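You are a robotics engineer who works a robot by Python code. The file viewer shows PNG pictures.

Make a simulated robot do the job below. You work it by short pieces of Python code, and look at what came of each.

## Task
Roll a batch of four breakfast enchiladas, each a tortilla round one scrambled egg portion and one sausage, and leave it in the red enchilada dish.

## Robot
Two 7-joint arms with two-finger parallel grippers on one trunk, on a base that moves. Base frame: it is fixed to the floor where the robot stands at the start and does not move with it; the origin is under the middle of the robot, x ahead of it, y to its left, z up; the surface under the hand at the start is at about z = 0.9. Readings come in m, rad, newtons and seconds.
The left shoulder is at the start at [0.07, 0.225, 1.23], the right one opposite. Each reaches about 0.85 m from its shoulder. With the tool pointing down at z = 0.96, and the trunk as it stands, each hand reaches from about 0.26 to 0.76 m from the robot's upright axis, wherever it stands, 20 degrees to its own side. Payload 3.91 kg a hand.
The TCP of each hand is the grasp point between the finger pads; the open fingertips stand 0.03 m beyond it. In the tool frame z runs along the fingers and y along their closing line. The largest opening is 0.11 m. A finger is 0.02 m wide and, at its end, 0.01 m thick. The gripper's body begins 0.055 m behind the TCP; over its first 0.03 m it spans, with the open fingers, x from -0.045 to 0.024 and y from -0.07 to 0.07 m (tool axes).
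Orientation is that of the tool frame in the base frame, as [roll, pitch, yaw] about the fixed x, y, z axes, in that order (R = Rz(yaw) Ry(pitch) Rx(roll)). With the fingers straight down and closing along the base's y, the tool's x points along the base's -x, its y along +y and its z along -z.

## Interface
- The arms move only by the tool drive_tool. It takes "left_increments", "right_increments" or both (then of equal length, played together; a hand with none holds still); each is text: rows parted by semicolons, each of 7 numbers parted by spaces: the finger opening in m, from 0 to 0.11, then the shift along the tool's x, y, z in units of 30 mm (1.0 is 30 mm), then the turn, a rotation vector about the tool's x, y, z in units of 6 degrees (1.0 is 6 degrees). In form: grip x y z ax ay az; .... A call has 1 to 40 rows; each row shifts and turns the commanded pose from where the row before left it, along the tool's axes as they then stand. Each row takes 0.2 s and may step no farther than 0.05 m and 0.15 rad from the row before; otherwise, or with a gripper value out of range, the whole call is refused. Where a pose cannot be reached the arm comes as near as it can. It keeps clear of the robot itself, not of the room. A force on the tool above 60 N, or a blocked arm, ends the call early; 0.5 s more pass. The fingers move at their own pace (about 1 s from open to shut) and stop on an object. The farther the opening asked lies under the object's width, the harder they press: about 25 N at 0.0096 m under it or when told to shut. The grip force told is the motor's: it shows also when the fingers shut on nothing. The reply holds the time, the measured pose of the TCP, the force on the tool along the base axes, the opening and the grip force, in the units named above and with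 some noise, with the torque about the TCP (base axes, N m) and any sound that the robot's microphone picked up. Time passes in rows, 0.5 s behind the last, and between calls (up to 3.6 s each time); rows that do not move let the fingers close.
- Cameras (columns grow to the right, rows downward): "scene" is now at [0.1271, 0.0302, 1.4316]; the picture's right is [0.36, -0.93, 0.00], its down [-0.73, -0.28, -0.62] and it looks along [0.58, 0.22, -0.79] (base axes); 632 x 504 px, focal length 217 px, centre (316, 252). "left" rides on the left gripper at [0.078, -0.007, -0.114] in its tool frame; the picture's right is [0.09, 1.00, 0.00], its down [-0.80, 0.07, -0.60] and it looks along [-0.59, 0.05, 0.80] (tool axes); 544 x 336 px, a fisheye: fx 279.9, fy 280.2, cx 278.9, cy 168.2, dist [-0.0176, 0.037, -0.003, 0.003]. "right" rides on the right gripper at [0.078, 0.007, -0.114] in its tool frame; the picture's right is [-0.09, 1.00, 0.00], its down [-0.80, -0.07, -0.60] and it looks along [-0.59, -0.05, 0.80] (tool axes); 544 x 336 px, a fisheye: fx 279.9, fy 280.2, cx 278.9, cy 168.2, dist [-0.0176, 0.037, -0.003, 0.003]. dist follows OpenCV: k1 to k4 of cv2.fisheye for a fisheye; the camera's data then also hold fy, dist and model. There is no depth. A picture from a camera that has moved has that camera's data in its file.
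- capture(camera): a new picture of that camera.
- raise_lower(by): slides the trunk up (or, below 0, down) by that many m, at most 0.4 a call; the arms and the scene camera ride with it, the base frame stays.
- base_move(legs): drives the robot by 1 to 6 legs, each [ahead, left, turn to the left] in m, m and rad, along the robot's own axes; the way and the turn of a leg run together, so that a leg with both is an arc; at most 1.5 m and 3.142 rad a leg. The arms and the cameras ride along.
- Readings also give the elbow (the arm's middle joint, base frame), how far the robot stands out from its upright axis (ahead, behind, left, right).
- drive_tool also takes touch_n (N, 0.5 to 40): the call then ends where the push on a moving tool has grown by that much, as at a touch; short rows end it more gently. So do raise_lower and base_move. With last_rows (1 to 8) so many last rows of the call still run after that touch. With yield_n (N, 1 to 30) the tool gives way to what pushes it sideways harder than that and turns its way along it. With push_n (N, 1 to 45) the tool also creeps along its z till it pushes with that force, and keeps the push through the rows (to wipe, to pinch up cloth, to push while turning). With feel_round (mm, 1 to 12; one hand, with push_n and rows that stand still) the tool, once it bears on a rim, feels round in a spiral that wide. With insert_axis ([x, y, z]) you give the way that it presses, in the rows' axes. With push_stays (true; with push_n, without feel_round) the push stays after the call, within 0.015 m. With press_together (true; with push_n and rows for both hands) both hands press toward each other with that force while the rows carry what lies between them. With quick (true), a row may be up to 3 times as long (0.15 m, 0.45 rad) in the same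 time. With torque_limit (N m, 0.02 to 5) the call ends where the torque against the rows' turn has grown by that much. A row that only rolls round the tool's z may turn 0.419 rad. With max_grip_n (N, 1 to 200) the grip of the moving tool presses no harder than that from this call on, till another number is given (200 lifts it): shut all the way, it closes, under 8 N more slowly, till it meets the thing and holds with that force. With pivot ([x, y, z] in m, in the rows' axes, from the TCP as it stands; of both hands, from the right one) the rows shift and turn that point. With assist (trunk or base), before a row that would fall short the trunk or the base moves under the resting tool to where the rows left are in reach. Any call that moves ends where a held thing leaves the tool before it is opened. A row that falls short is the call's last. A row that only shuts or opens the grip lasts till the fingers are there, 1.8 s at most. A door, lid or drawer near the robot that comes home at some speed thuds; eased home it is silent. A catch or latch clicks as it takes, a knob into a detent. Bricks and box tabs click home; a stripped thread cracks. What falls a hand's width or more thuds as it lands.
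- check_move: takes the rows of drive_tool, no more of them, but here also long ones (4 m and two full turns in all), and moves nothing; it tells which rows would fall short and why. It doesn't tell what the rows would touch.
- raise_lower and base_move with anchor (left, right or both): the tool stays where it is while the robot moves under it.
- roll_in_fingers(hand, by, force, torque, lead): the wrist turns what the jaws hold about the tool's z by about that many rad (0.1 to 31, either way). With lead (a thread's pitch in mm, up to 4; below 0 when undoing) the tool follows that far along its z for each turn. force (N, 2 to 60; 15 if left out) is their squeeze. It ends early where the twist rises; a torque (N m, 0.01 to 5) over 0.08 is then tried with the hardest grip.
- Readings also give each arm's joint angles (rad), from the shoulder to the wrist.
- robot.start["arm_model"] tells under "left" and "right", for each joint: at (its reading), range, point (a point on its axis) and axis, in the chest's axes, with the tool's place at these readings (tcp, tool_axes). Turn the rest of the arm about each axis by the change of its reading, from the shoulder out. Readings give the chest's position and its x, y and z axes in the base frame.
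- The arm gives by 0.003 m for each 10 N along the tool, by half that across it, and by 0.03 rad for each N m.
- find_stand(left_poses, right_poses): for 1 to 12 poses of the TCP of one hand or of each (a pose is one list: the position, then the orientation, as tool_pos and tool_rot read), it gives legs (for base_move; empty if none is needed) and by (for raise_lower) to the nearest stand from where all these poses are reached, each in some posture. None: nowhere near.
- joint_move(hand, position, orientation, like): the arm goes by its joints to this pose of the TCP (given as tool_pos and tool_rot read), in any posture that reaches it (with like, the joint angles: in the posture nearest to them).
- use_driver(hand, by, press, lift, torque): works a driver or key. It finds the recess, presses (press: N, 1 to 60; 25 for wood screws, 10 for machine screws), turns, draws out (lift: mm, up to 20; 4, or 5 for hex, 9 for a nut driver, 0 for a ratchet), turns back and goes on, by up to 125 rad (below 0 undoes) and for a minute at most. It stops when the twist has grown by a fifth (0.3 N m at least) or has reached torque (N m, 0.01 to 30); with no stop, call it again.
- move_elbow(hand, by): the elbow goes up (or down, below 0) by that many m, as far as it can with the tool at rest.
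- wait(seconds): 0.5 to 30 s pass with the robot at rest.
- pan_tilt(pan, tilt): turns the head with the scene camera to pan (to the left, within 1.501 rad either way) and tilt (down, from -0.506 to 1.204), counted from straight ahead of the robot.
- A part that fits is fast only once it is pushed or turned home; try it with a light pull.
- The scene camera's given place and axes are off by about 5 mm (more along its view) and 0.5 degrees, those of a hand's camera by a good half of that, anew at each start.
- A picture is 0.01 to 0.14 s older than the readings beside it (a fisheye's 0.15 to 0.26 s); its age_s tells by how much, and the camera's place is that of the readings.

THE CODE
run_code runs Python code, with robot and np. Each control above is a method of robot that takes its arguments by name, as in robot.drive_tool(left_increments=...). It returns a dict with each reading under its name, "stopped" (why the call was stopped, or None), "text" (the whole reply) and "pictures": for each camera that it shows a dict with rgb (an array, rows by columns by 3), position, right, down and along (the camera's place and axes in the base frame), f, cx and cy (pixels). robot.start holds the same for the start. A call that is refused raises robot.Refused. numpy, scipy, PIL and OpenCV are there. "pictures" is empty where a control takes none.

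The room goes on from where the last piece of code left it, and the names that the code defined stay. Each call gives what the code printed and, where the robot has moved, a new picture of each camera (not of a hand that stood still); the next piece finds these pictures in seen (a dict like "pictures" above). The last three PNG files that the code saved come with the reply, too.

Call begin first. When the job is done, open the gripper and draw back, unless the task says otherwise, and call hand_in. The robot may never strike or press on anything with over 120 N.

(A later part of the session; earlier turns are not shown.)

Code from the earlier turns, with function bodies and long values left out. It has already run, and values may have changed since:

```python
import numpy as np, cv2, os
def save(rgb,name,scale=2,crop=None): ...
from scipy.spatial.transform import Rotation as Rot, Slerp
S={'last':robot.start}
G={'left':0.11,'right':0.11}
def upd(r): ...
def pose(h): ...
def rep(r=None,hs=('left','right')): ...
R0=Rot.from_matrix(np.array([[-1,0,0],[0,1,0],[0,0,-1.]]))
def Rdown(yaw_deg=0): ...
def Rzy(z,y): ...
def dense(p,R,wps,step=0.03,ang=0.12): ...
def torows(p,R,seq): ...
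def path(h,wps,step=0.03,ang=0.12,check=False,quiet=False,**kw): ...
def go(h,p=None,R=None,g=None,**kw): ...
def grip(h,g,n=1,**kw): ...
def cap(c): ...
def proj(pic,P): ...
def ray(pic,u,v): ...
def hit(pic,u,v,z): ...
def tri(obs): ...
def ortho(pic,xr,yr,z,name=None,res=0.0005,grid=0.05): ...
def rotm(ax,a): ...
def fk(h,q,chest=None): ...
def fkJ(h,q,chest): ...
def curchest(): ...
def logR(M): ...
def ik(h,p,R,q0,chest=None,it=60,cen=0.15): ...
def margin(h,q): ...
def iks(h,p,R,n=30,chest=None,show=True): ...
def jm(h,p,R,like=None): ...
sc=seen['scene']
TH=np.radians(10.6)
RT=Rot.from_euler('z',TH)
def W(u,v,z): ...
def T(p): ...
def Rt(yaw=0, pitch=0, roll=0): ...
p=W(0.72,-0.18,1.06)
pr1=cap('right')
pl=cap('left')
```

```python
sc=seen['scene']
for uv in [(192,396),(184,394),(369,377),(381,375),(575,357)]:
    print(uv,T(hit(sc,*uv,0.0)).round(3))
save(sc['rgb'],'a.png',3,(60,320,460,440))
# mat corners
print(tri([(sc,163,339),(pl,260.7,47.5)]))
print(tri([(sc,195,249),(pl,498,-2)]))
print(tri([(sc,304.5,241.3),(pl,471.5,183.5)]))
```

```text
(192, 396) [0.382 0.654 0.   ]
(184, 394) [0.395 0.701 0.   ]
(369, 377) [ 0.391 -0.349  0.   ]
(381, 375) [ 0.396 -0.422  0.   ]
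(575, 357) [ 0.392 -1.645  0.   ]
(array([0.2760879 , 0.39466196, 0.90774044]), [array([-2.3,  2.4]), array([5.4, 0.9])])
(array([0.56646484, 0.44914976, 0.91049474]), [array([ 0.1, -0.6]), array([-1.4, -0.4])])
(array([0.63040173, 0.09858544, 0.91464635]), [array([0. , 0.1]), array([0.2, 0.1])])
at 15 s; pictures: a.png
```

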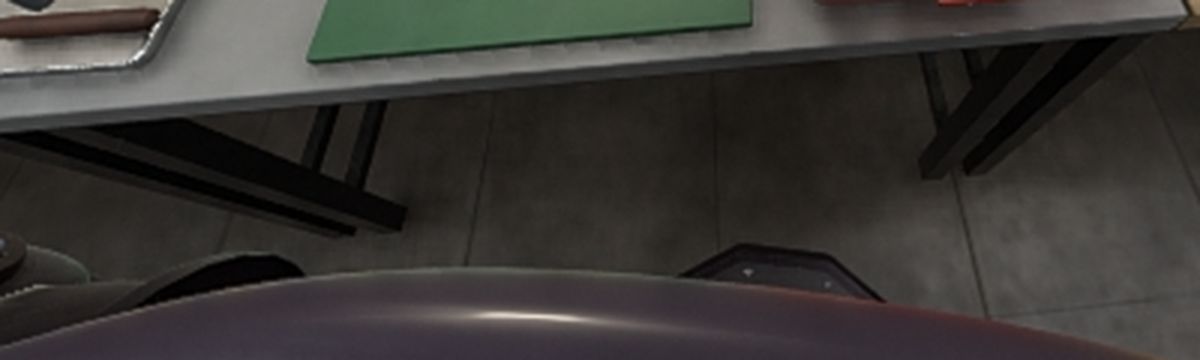

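```python
def basepose():
    x,y,h=S['last']['robot x, y, heading']; t=T([x,y,0]); return t[0],t[1],h-TH
def base_to(u,v,dh=0.0,**kw):
    x,y,h=S['last']['robot x, y, heading']; tgt=W(u,v,0); d=Rot.from_euler('z',-h).apply(tgt-[x,y,0]); turn=TH+dh-h
    legs=[]
    if abs(turn)>0.01:
        legs.append([0,0,float(turn)]); d=Rot.from_euler('z',-turn).apply(d)
    legs.append([float(d[0]),float(d[1]),0])
    r=upd(robot.base_move(legs=legs,**kw)); print('base',np.round(basepose(),4),r['stopped']); return r
go('right',[0.48,-0.2,1.10],Rt(-10,0))
go('left',[0.36,0.42,1.12],Rt(-10,0))
base_to(0.18,0.08)
rep()
upd(robot.pan_tilt(pan=0.0,tilt=0.95))
```

```text
right p [0.4819, -0.2006, 1.1004] z [ 0. -0. -1.] y [-0.01  1.   -0.  ] F [-0.9, -0.1, -0.1] w 0.1097 gf 0.0 t 17.6
left p [0.3604, 0.4203, 1.1219] z [ 0.  0. -1.] y [-0.01  1.    0.  ] F [-0.1, -0.1, -0.3] w 0.1097 gf 0.0 t 21.2
base [0.1811 0.0814 0.002 ] None
left p [0.4375, 0.5947, 1.1206] z [ 0.  0. -1.] y [-0.2   0.98  0.  ] F [-1.2, 1.6, 0.7] w 0.1097 gf 0.0 t 24.2
right p [0.673, 0.0052, 1.0986] z [ 0.   -0.01 -1.  ] y [-0.2   0.98 -0.01] F [-0.9, 0.2, -0.5] w 0.1097 gf 0.0 t 24.2
at 25 s; pictures: scene, right, left
```

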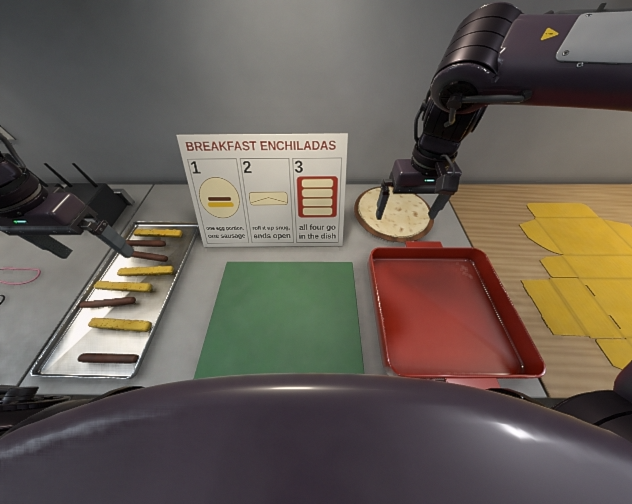

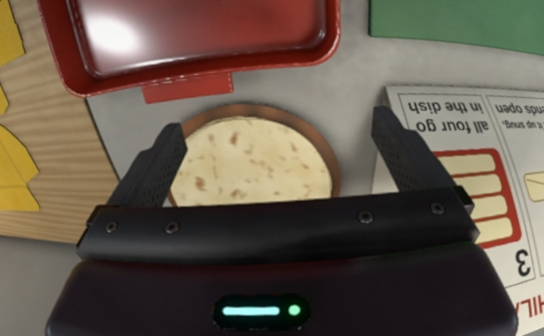

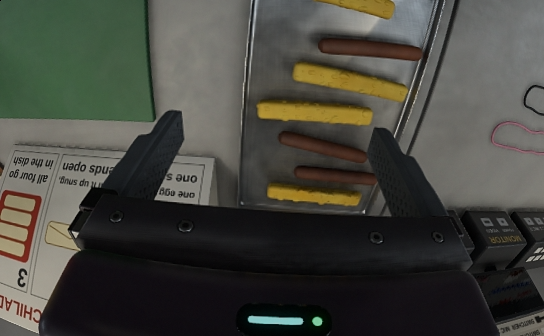

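```python
def pose(h):
    r=S['last']; return T(np.array(r[h+'_tool_pos'],float)), RT.inv()*Rot.from_euler('xyz',r[h+'_tool_rot'])
def Rt(yaw=0,pitch=0,roll=0):
    return Rot.from_euler('z',yaw,degrees=True)*Rot.from_euler('y',-pitch,degrees=True)*R0*Rot.from_euler('z',roll,degrees=True)
def rep(r=None,hs=('left','right')):
    r=r or S['last']
    if r.get('stopped'): print('STOPPED',r['stopped'])
    for h in hs:
        if h+'_tool_pos' in r:
            R=(RT.inv()*Rot.from_euler('xyz',r[h+'_tool_rot'])).as_matrix()
            print(h,'p',T(r[h+'_tool_pos']).round(4),'z',R[:,2].round(2),'y',R[:,1].round(2),'F',T(r[h+'_force']).round(1),'w',r[h+'_gripper_width'],'gf',r[h+'_gripper_force'],'t',r['clock'])
    for k in r:
        if 'sound' in k or 'heard' in k: print(k,r[k])
def tp(pic):
    p=dict(pic)
    for k in ('position','right','down','along'): p[k]=T(pic[k])
    return p
def cap(c): return tp(robot.capture(camera=c)['pictures'][c])
def curchest(): return T(np.array(S['last']['chest position'])),RT.inv().as_matrix()@np.array(S['last']['chest axes']).T
_fk=fk
def fk(h,q,chest=None): return _fk(h,q,chest or curchest())
def jm(h,p,R,like=None):
    kw={} if like is None else dict(like=[float(v) for v in like])
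    r=upd(robot.joint_move(hand=h,position=[float(v) for v in RT.apply(p)],orientation=[float(v) for v in (RT*R).as_euler('xyz')],**kw)); rep(r,(h,)); print(r[h+'_joint angles']); return r
def show(pic,name,scale=2.5,crop=None):
    im=pic['rgb'][::-1,::-1].copy() if pic.get('model')=='fisheye' else pic['rgb']
    save(im,name,scale,crop)
def q(h): return np.array(S['last'][h+'_joint angles'])
rep()
go('right',[0.85,-0.18,1.06],Rt(0,0),check=True)
go('right',[0.85,-0.18,1.06],Rt(0,5),check=True)
```

```text
left p [0.5395 0.5039 1.1205] z [ 0.  0. -1.] y [-0.01  1.    0.  ] F [0.3 0.1 0.6] w 0.1097 gf 0.0 t 25.3
right p [ 0.6626 -0.1189  1.0987] z [ 0. -0. -1.] y [-0.02  1.   -0.  ] F [-1.3 -0.1  0. ] w 0.1097 gf 0.0 t 25.3
right hand would fall short: row 7 (row 7: joint 3 at its end (1 is at the shoulder); short by 0.004 m and 0.0 rad; another posture of the arm reaches the last pose; with assist the robot looks for a place from which the rows are in reach)
every row is in reach
at 25 s; pictures: scene
```

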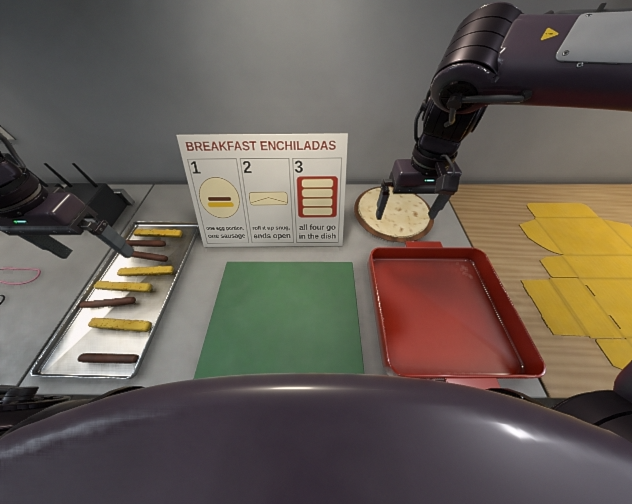

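```python
go('right',[0.80,-0.18,1.05],Rt(0,0)); robot.wait(seconds=0.5); v1=cap('right')
go('right',[0.76,-0.18,0.985],Rt(0,20)); robot.wait(seconds=0.5); v2=cap('right')
show(v1,'a.png'); show(v2,'b.png')
ortho(v1,(0.68,1.0),(-0.34,-0.02),0.92,'c.png',res=0.0004)
```

```text
right p [ 0.8002 -0.1781  1.0517] z [-0. -0. -1.] y [-0.  1. -0.] F [ 1.   0.3 -0.3] w 0.1097 gf 0.0 t 27.0
right p [ 0.7593 -0.1807  0.9842] z [ 0.35 -0.   -0.94] y [ 0.  1. -0.] F [-0.1 -0.2  0.4] w 0.1097 gf 0.1 t 28.4
at 29 s; pictures: scene, right, a.png, b.png, c.png
```

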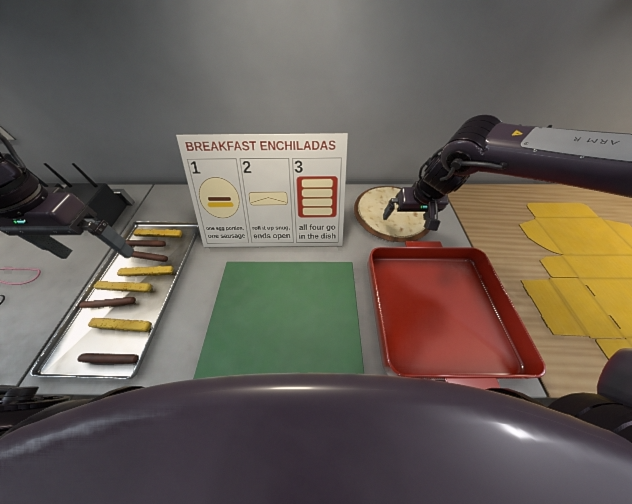

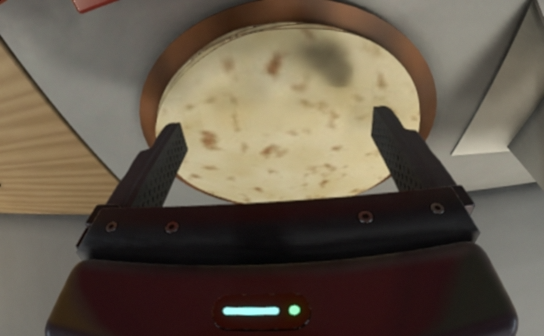

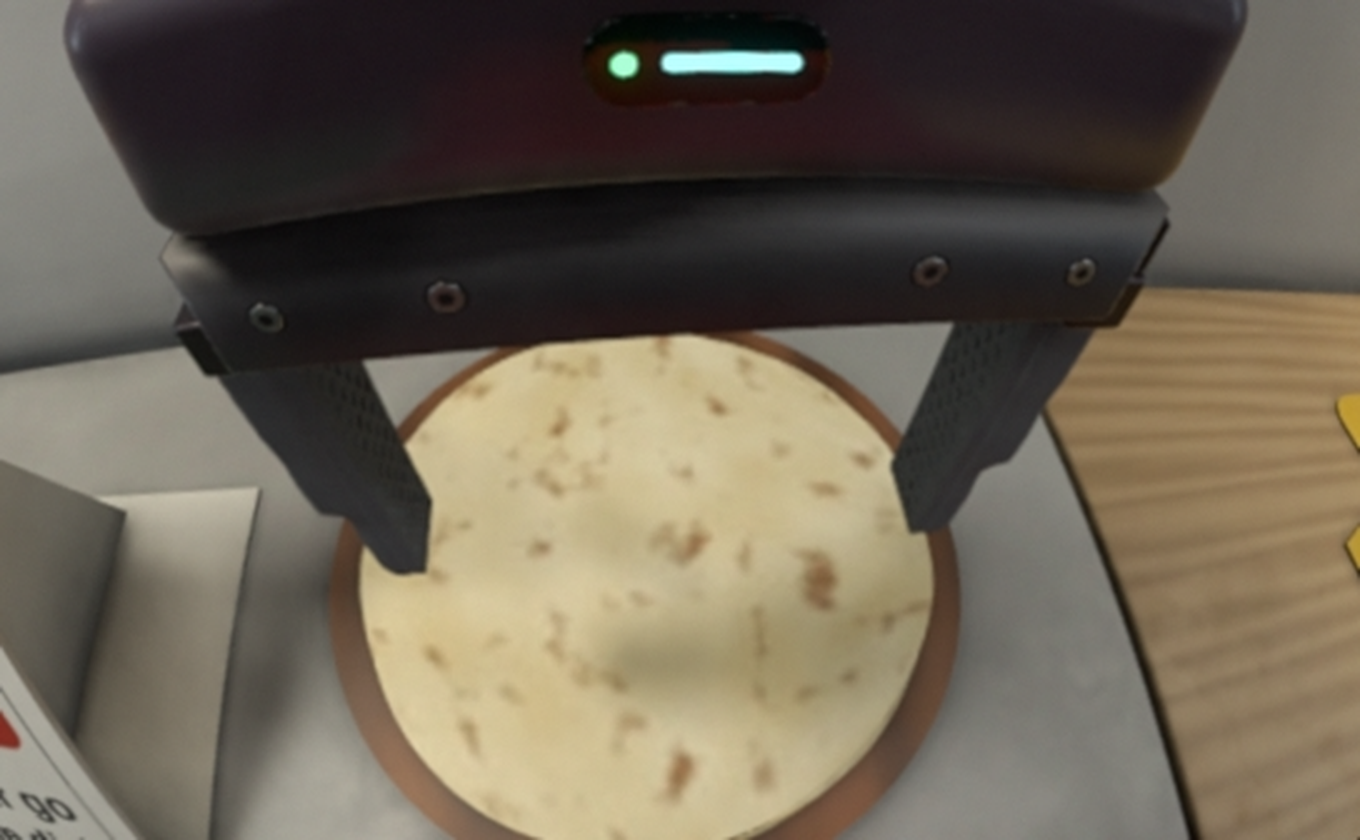

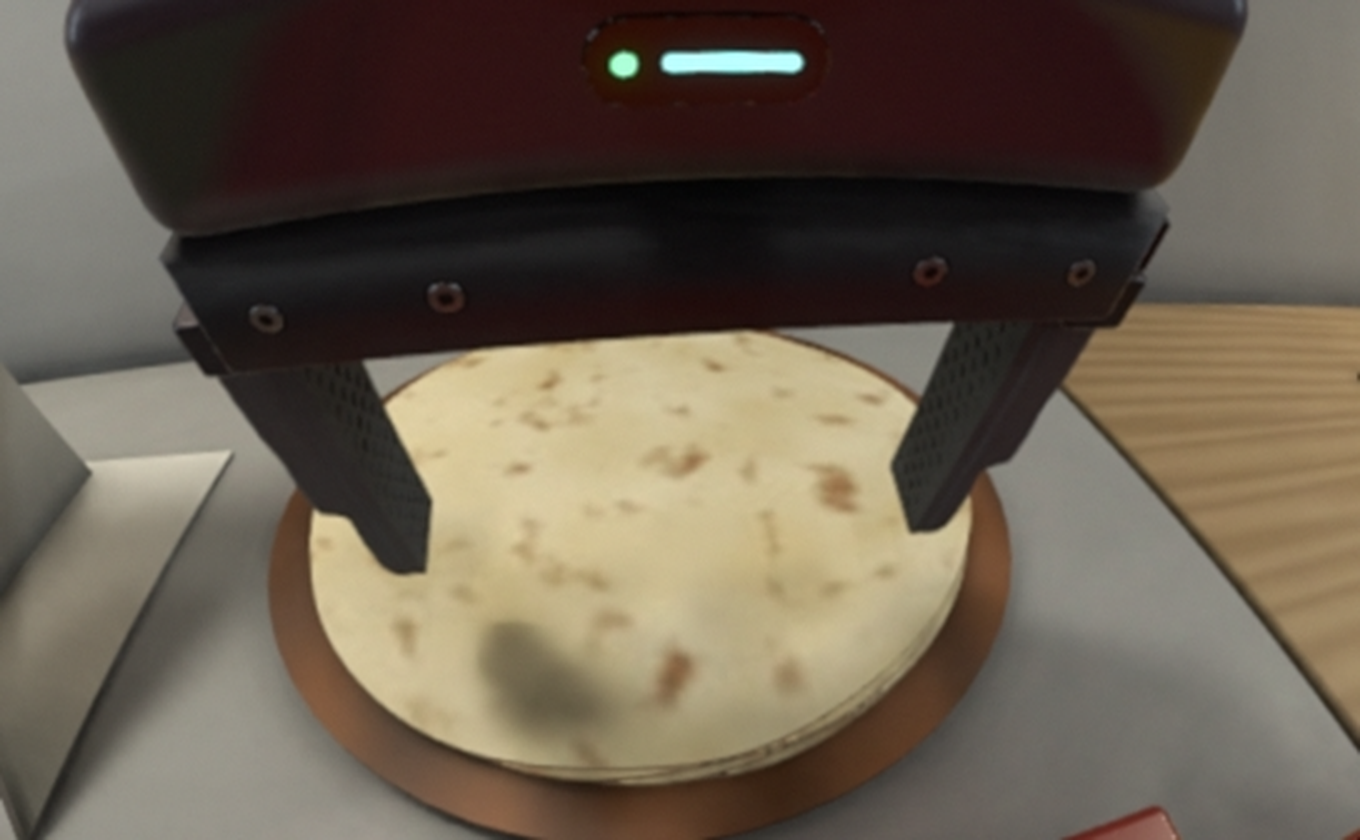

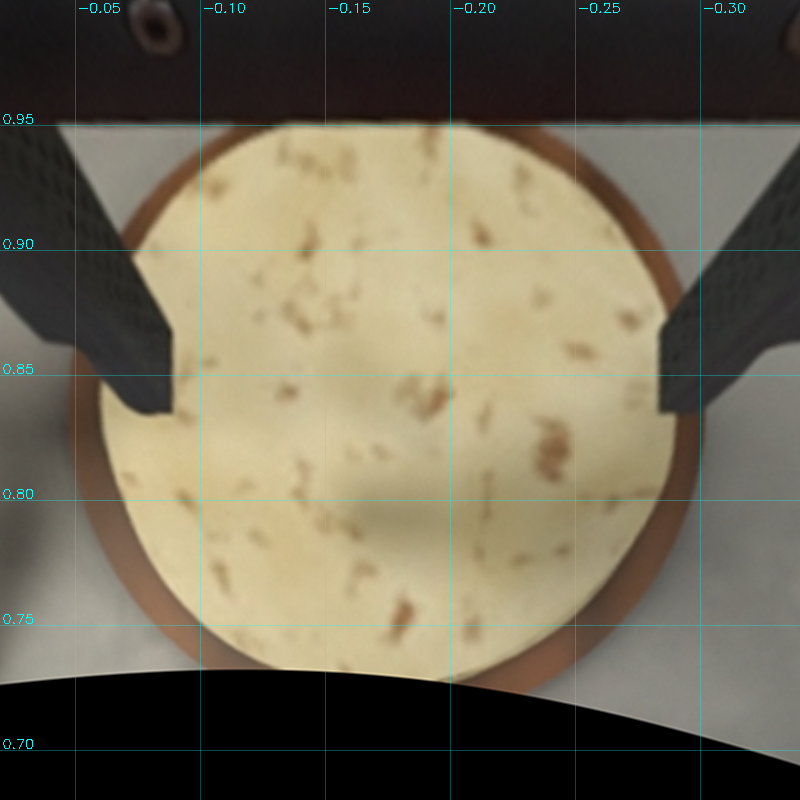

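```python
def fl(x,y,s=2.5): return 543.5-x/s, 335.5-y/s
for a,b in [((681,768),(674,674)),((819,577),(836,487)),((716,406),(713,366)),((540,547),(517,467)),((763,773),(790,672))]:
    print(tri([(v1,*fl(*a)),(v2,*fl(*b))]))
show(v2,'a.png',7,(230,250,400,336))
go('right',[0.72,-0.18,1.08],Rt(0,10))
print(q('left'))
go('left',[0.52,0.25,1.0],Rt(0,0),0.0,check=True)
```

```text
(array([ 0.75544943, -0.18073755,  0.91332186]), [array([ 0.7, -0. ]), array([-1. ,  0.1])])
(array([ 0.82300403, -0.24223678,  0.91544248]), [array([0.2, 0. ]), array([-0.3,  0. ])])
(array([ 0.90915137, -0.21244353,  0.91648598]), [array([0.3, 0. ]), array([-0.3,  0. ])])
(array([ 0.84504617, -0.1338553 ,  0.91736242]), [array([ 0.6, -0.1]), array([-0.7,  0. ])])
(array([ 0.74989117, -0.20929927,  0.91643209]), [array([-0.1,  0. ]), array([ 0.1, -0. ])])
right p [ 0.7185 -0.1803  1.0802] z [ 0.17  0.01 -0.98] y [-0.    1.    0.01] F [ 0.6 -0.2 -0.3] w 0.1097 gf 0.2 t 30.3
[ 0.136  2.311 -0.093  2.061 -1.237  0.665  2.1  ]
every row is in reach
at 30 s; pictures: scene, right, a.png
```

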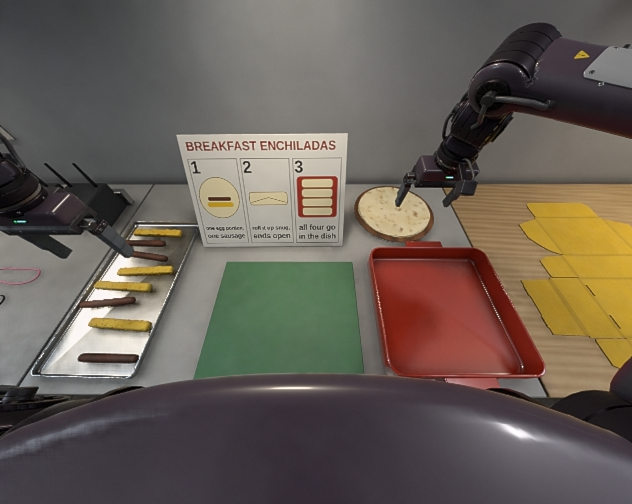

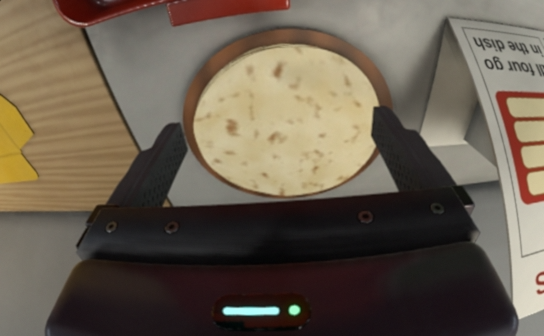

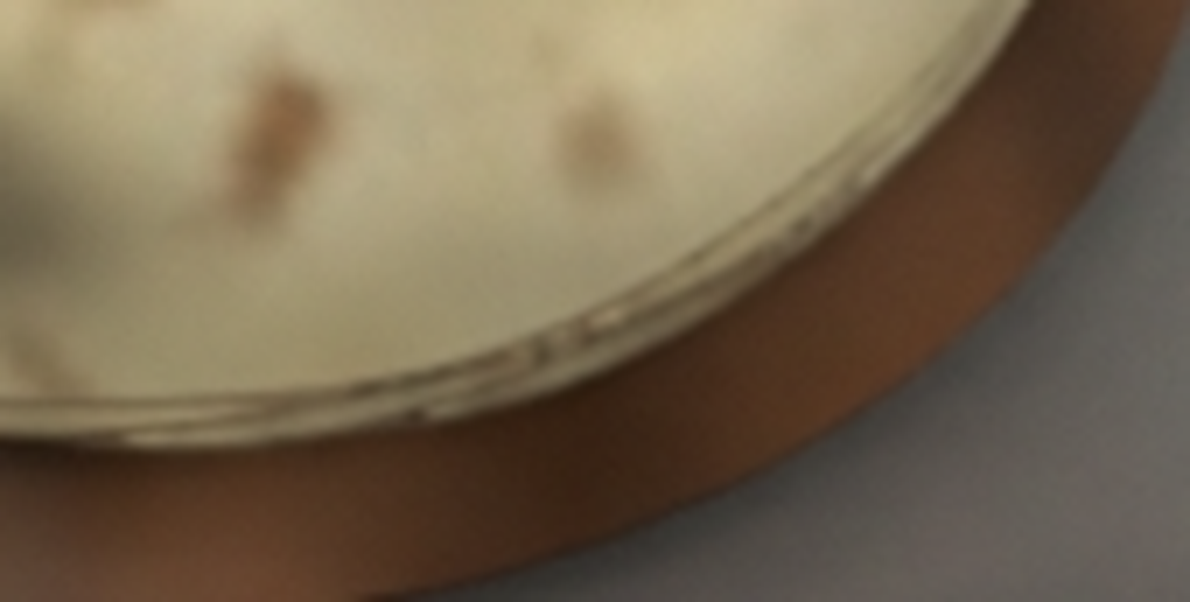

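```python
go('left',[0.52,0.25,0.97],Rt(0,0),0.0)
r=go('left',[0.52,0.25,0.925],Rt(0,0),0.0,step=0.002,touch_n=2.0)
r=upd(robot.wait(seconds=0.5)); rep(r,('left',))
a=cap('left'); show(a,'a.png')
go('left',[0.52,0.25,0.99],Rt(0,0),0.0)
```

```text
left p [0.5208 0.2525 0.9699] z [-0.  0. -1.] y [-0.  1.  0.] F [-0.  -0.1 -0.2] w 0.0 gf 18.6 t 32.8
STOPPED stopped in row 17 (left hand): the force on the tool changed by as much as was asked; the commanded pose now lies on the row's line, as far along as the tool got
left p [0.5188 0.2491 0.941 ] z [-0. -0. -1.] y [-0.  1. -0.] F [0.  1.3 2.7] w 0.0 gf 18.7 t 36.6
left p [0.5188 0.2491 0.941 ] z [-0. -0. -1.] y [-0.  1. -0.] F [-0.6  0.8  2.1] w 0.0 gf 19.0 t 37.1
left p [0.5199 0.2509 0.9905] z [-0.   -0.01 -1.  ] y [-0.    1.   -0.01] F [-0.4  0.2 -0.5] w 0.0 gf 18.5 t 38.7
at 39 s; pictures: scene, left, a.png
```

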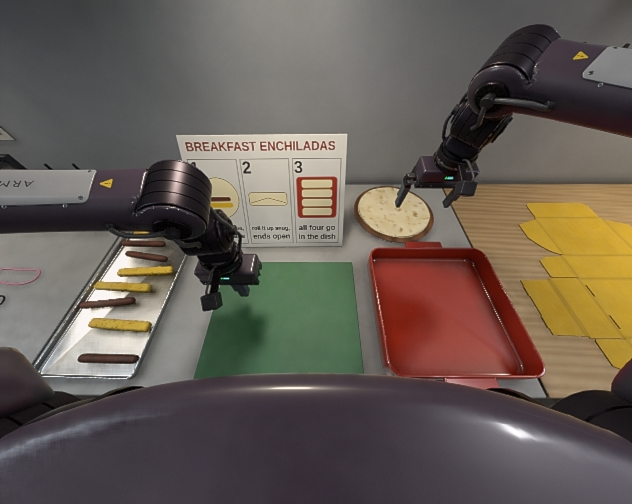

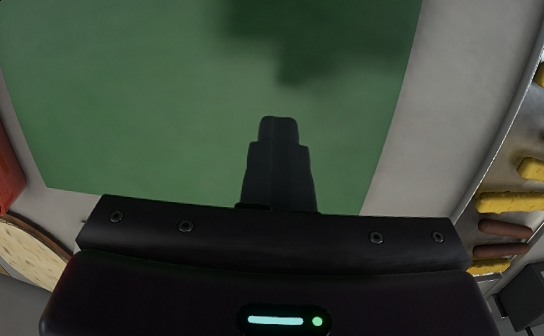

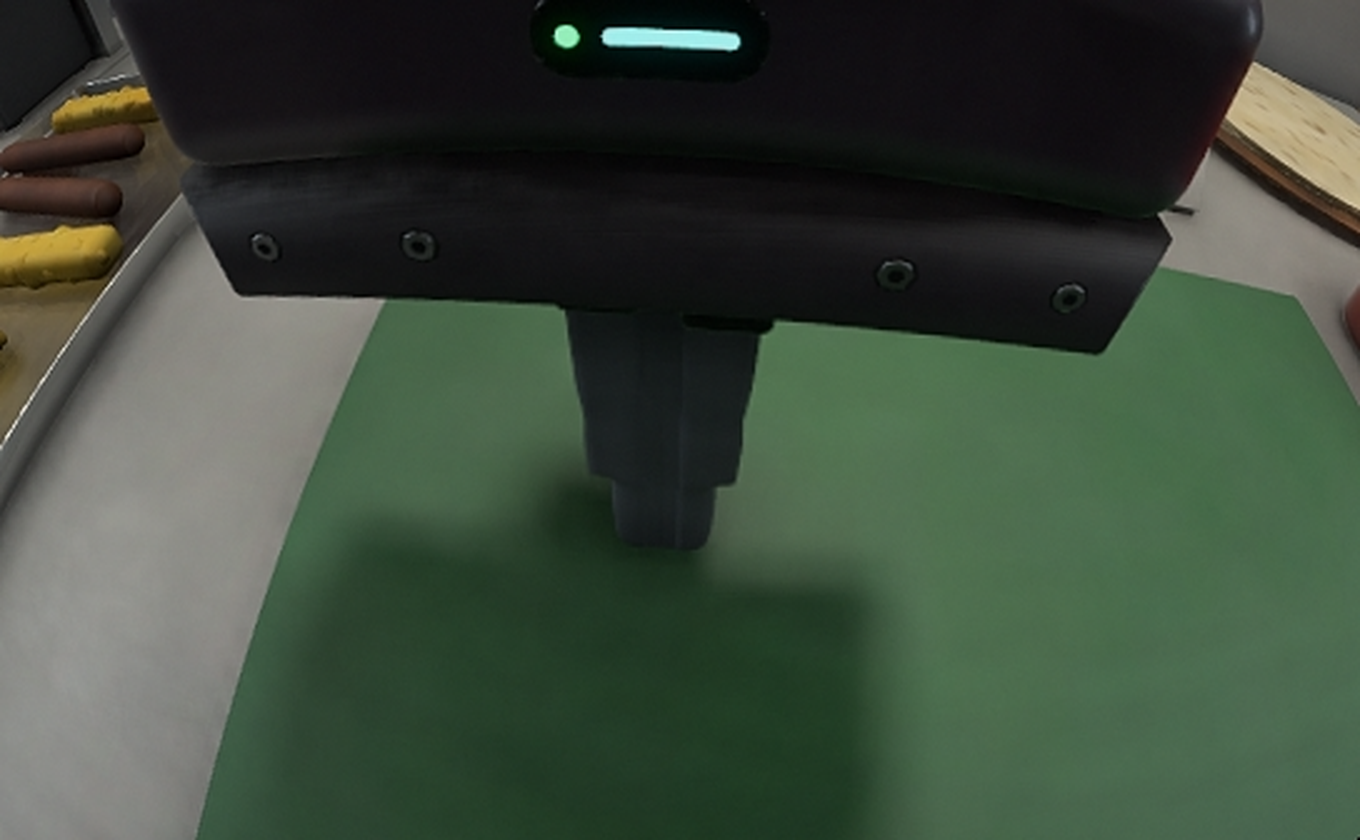

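```python
ZM=0.911
go('left',[0.52,0.45,1.10],Rt(0,0),0.06)
go('right',[0.765,-0.175,0.985],Rt(90,0),0.045)
robot.wait(seconds=0.5); a=cap('right'); show(a,'a.png'); print(q('right'))
ortho(a,(0.68,1.0),(-0.34,-0.02),0.918,'c.png',res=0.0004)
```

```text
left p [0.5216 0.4501 1.1019] z [ 0.01  0.01 -1.  ] y [0.   1.   0.01] F [ 0.5 -0.7  1. ] w 0.0597 gf 0.1 t 41.4
right p [ 0.7654 -0.1755  0.9851] z [ 0.  0. -1.] y [-1. -0. -0.] F [-0.2 -0.4 -0.6] w 0.0447 gf 0.1 t 44.6
[ 2.021  0.524 -2.318  1.321 -1.161  0.497  0.759]
at 45 s; pictures: scene, right, left, a.png, c.png
```

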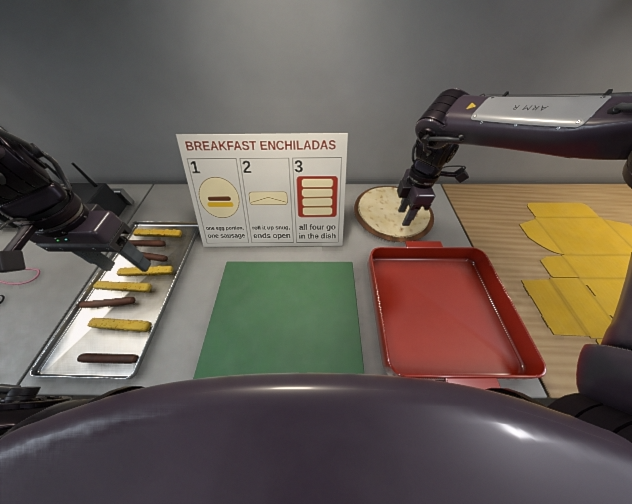

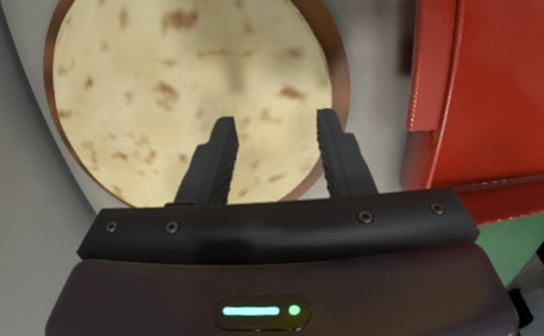

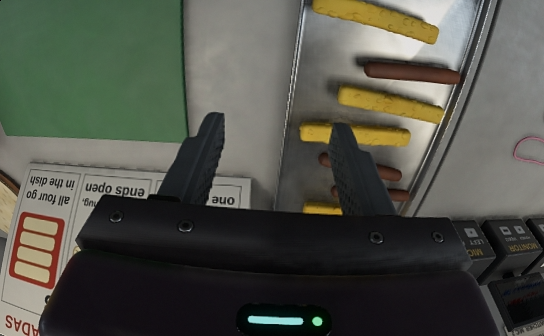

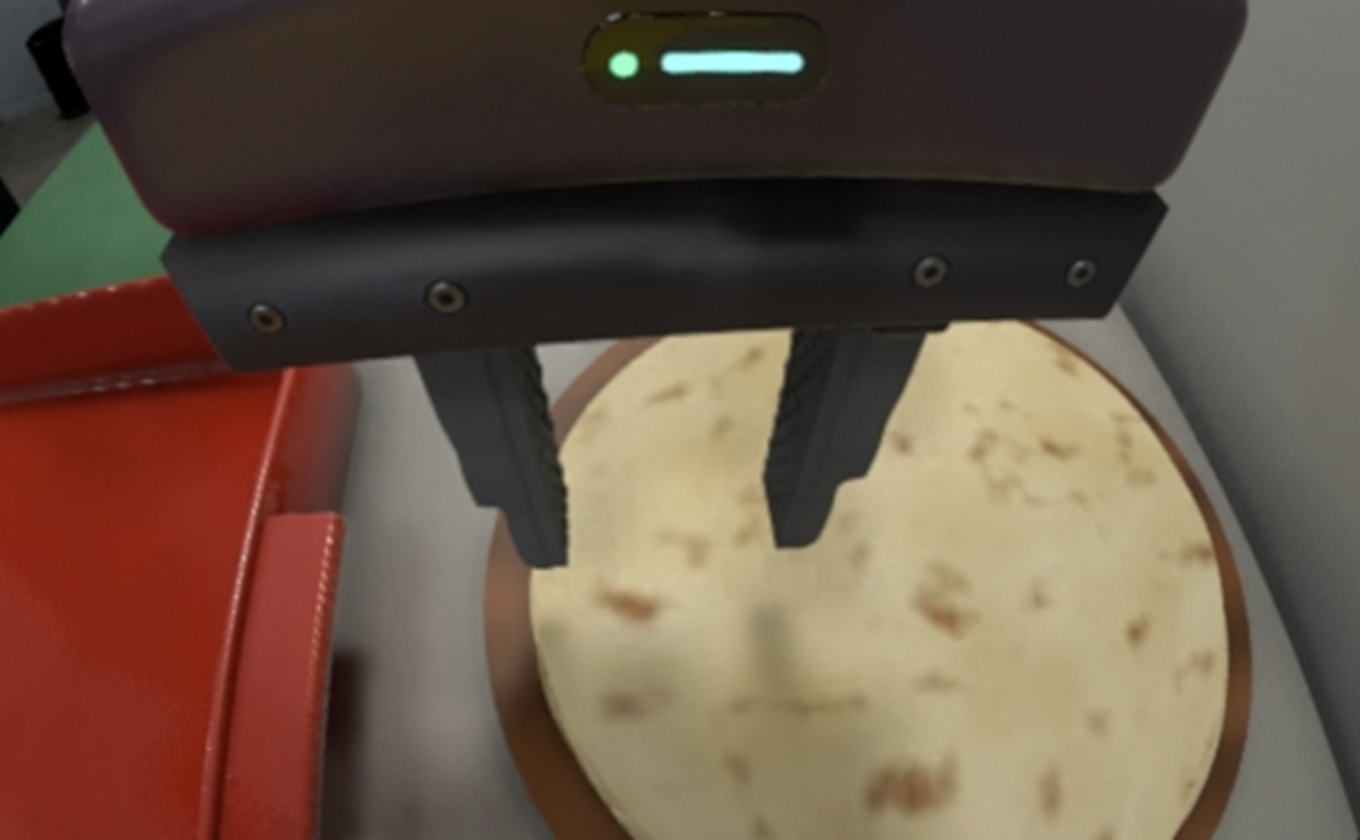

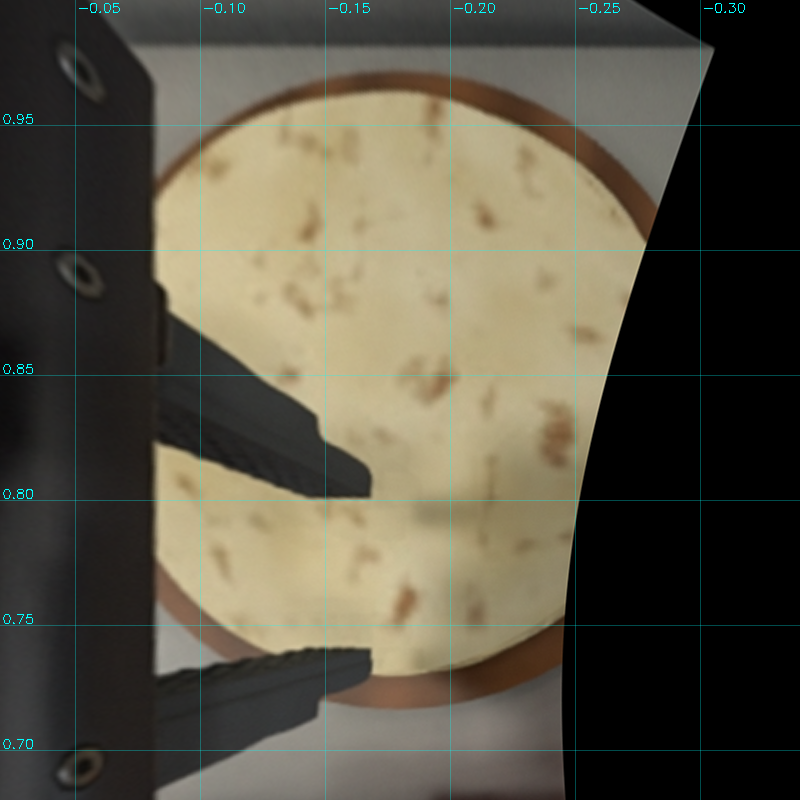

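```python
go('right',[0.768,-0.175,0.962],Rt(90,0),0.045)
r=go('right',[0.768,-0.175,0.935],Rt(90,0),0.045,step=0.0015,touch_n=2.0)
r=upd(robot.wait(seconds=0.5)); rep(r,('right',)); print(r['right_wrist_torque'])
a=cap('right'); show(a,'a.png')
```

```text
right p [ 0.7682 -0.1748  0.9626] z [ 0.  0. -1.] y [-1.  0. -0.] F [-0.9 -0.1  0.1] w 0.0447 gf 0.0 t 45.8
STOPPED stopped in row 13 (right hand): the force on the tool changed by as much as was asked; the commanded pose now lies on the row's line, as far along as the tool got
right p [ 0.7673 -0.1746  0.9462] z [ 0.  0. -1.] y [-1.  0. -0.] F [-0.1 -0.1  0.6] w 0.0447 gf 0.1 t 48.8
right p [ 0.7674 -0.1746  0.9462] z [ 0.  0. -1.] y [-1.  0. -0.] F [0.4 0.5 1.1] w 0.0447 gf 0.0 t 49.3
[0.02, 0.02, 0.03]
at 49 s; pictures: scene, right, a.png
```

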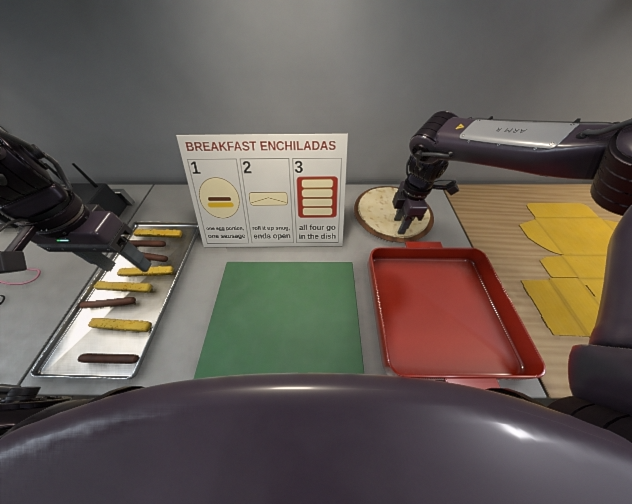

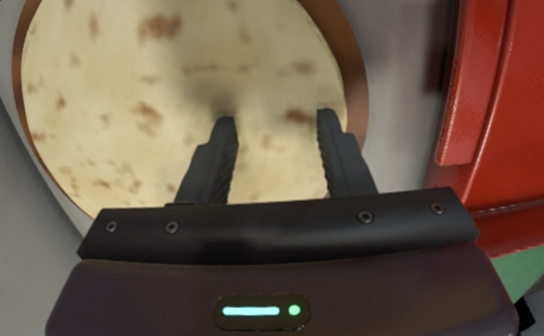

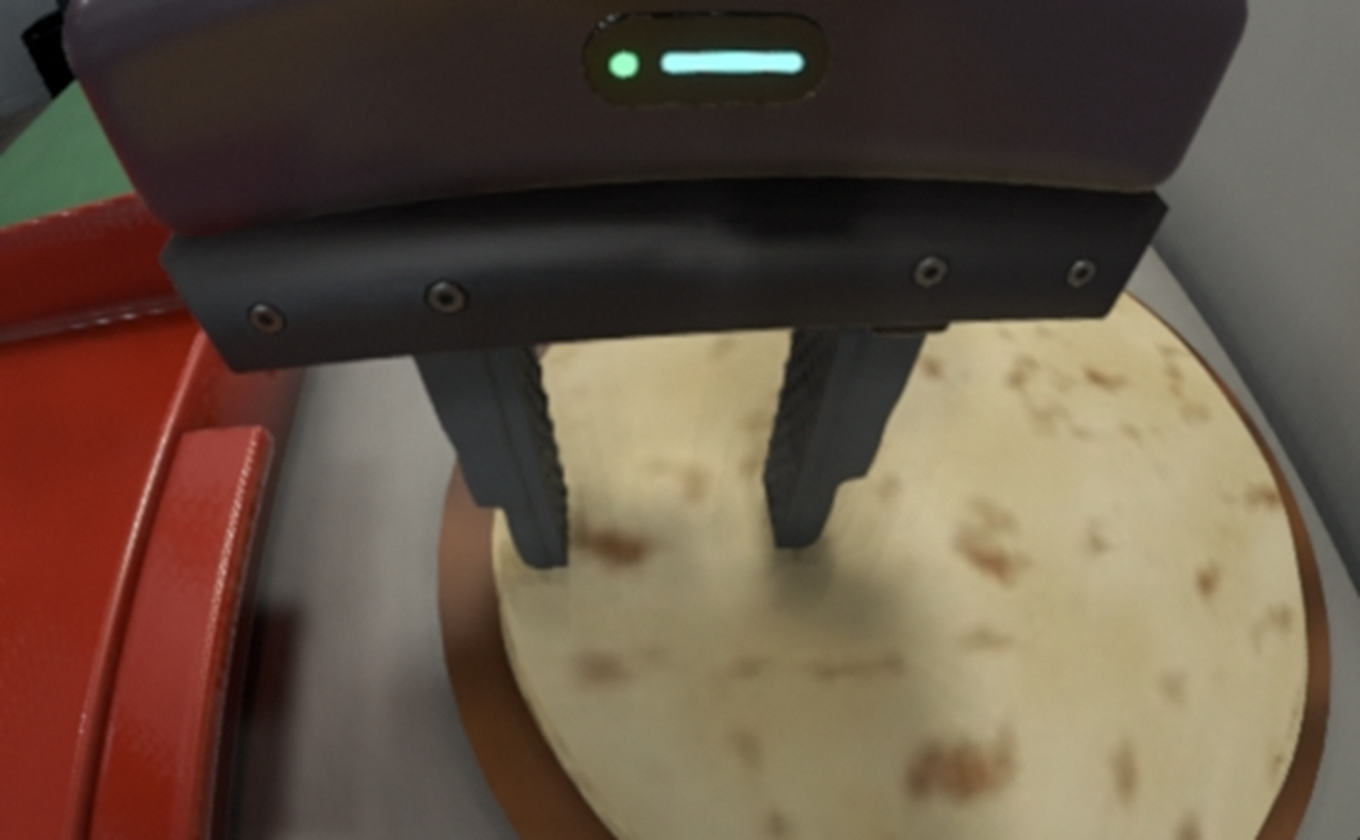

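```python
def rows(h,lst,**kw):
    r=upd(robot.drive_tool(**{h+'_increments':';'.join(' '.join('%.5f'%v for v in x) for x in lst)},**kw)); G[h]=lst[-1][0]; rep(r,(h,)); return r
Z6=[0]*6
r=rows('right',[[0.045]+Z6]*5+[[0.040]+Z6,[0.035]+Z6,[0.030]+Z6,[0.030]+Z6,[0.030]+Z6],push_n=3.0)
print(r['text'])
a=cap('right'); show(a,'a.png')
```

```text
right p [ 0.7674 -0.1744  0.9458] z [-0. -0. -1.] y [-1. -0.  0.] F [0.7 0.5 1.9] w 0.0298 gf 0.8 t 53.1
clock: 53.1
left_tool_pos: [0.4299, 0.5386, 1.1017]
left_tool_rot: [3.132, 0.005, -2.957]
left_force: [-0.2, 0.9, 1.0]
left_mean force: [-0.01, -0.14, 0.1]
left_wrist_torque: [0.0, -0.01, -0.02]
left_gripper_width: 0.0597
left_gripper_force: 0.1
left_joint angles: [0.112, 2.063, 0.14, 2.224, -1.452, 0.527, 2.26]
left_elbow: [0.1419, 0.6068, 1.3717]
right_tool_pos: [0.7864, -0.0303, 0.9458]
right_tool_rot: [-3.142, 0.0, -1.384]
right_force: [0.6, 0.6, 1.9]
right_mean force: [-0.17, 0.05, 2.91]
right_wrist_torque: [-0.01, 0.01, 0.03]
right_gripper_width: 0.0298
right_gripper_force: 0.8
right_joint angles: [1.897, 0.534, -2.246, 1.274, -1.159, 0.408, 0.737]
right_elbow: [0.5479, -0.1832, 1.3022]
right joints allow a turn about the tool's z of: [2.443, -3.84]
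trunk travel left (down, up): [-0.725, 0.215]
robot x, y, heading: [0.1629, 0.1133, 0.187]
stands out: [0.644, 0.265, 0.57, 0.444]
chest position: [0.1649, 0.1149, 1.2312]
chest axes: [[0.9821, 0.1881, -0.0035], [-0.1881, 0.9821, -0.0008], [0.0033, 0.0014, 1.0]]
head pan, tilt: [0.002, 0.948]
at 53 s; pictures: scene, right, a.png
```

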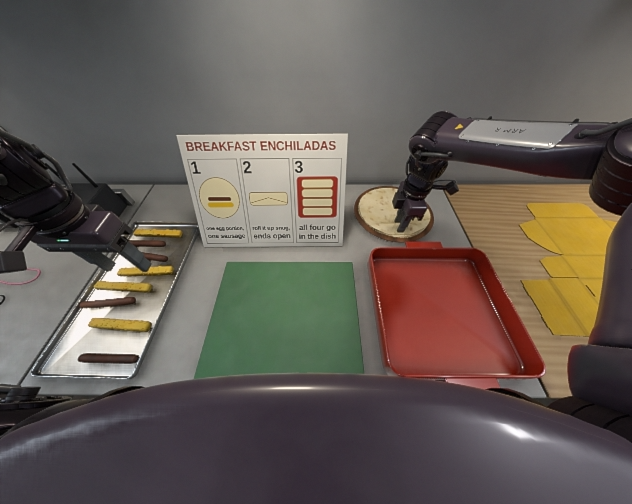

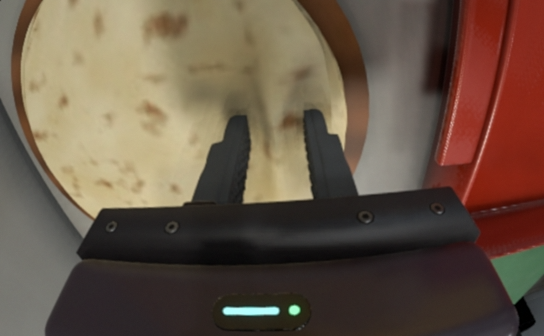

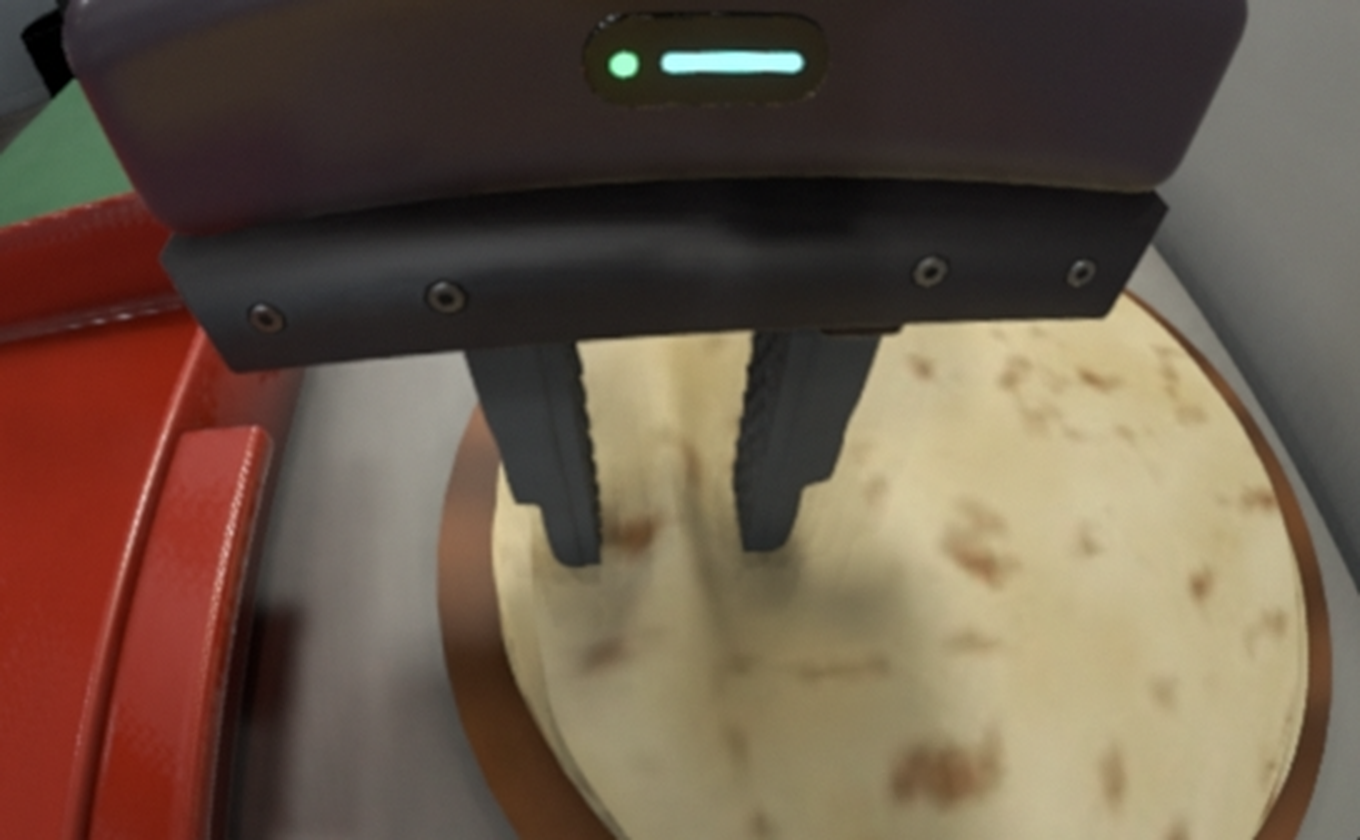

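```python
r=rows('right',[[g]+Z6 for g in (0.026,0.022,0.018,0.014,0.010,0.010,0.010)],push_n=3.0)
a=cap('right'); show(a,'a.png')
r=rows('right',[[g]+Z6 for g in (0.005,0.005,0.005)])
a=cap('right'); show(a,'b.png')
```

```text
right p [ 0.7672 -0.1746  0.9457] z [-0.  0. -1.] y [-1.  0.  0.] F [-0.2  0.4  2.3] w 0.01 gf 0.1 t 56.6
right p [ 0.7681 -0.1748  0.9458] z [ 0.  0. -1.] y [-1.  0. -0.] F [-0.1 -0.4  3.2] w 0.0051 gf 0.3 t 57.7
at 58 s; pictures: scene, right, a.png, b.png
```

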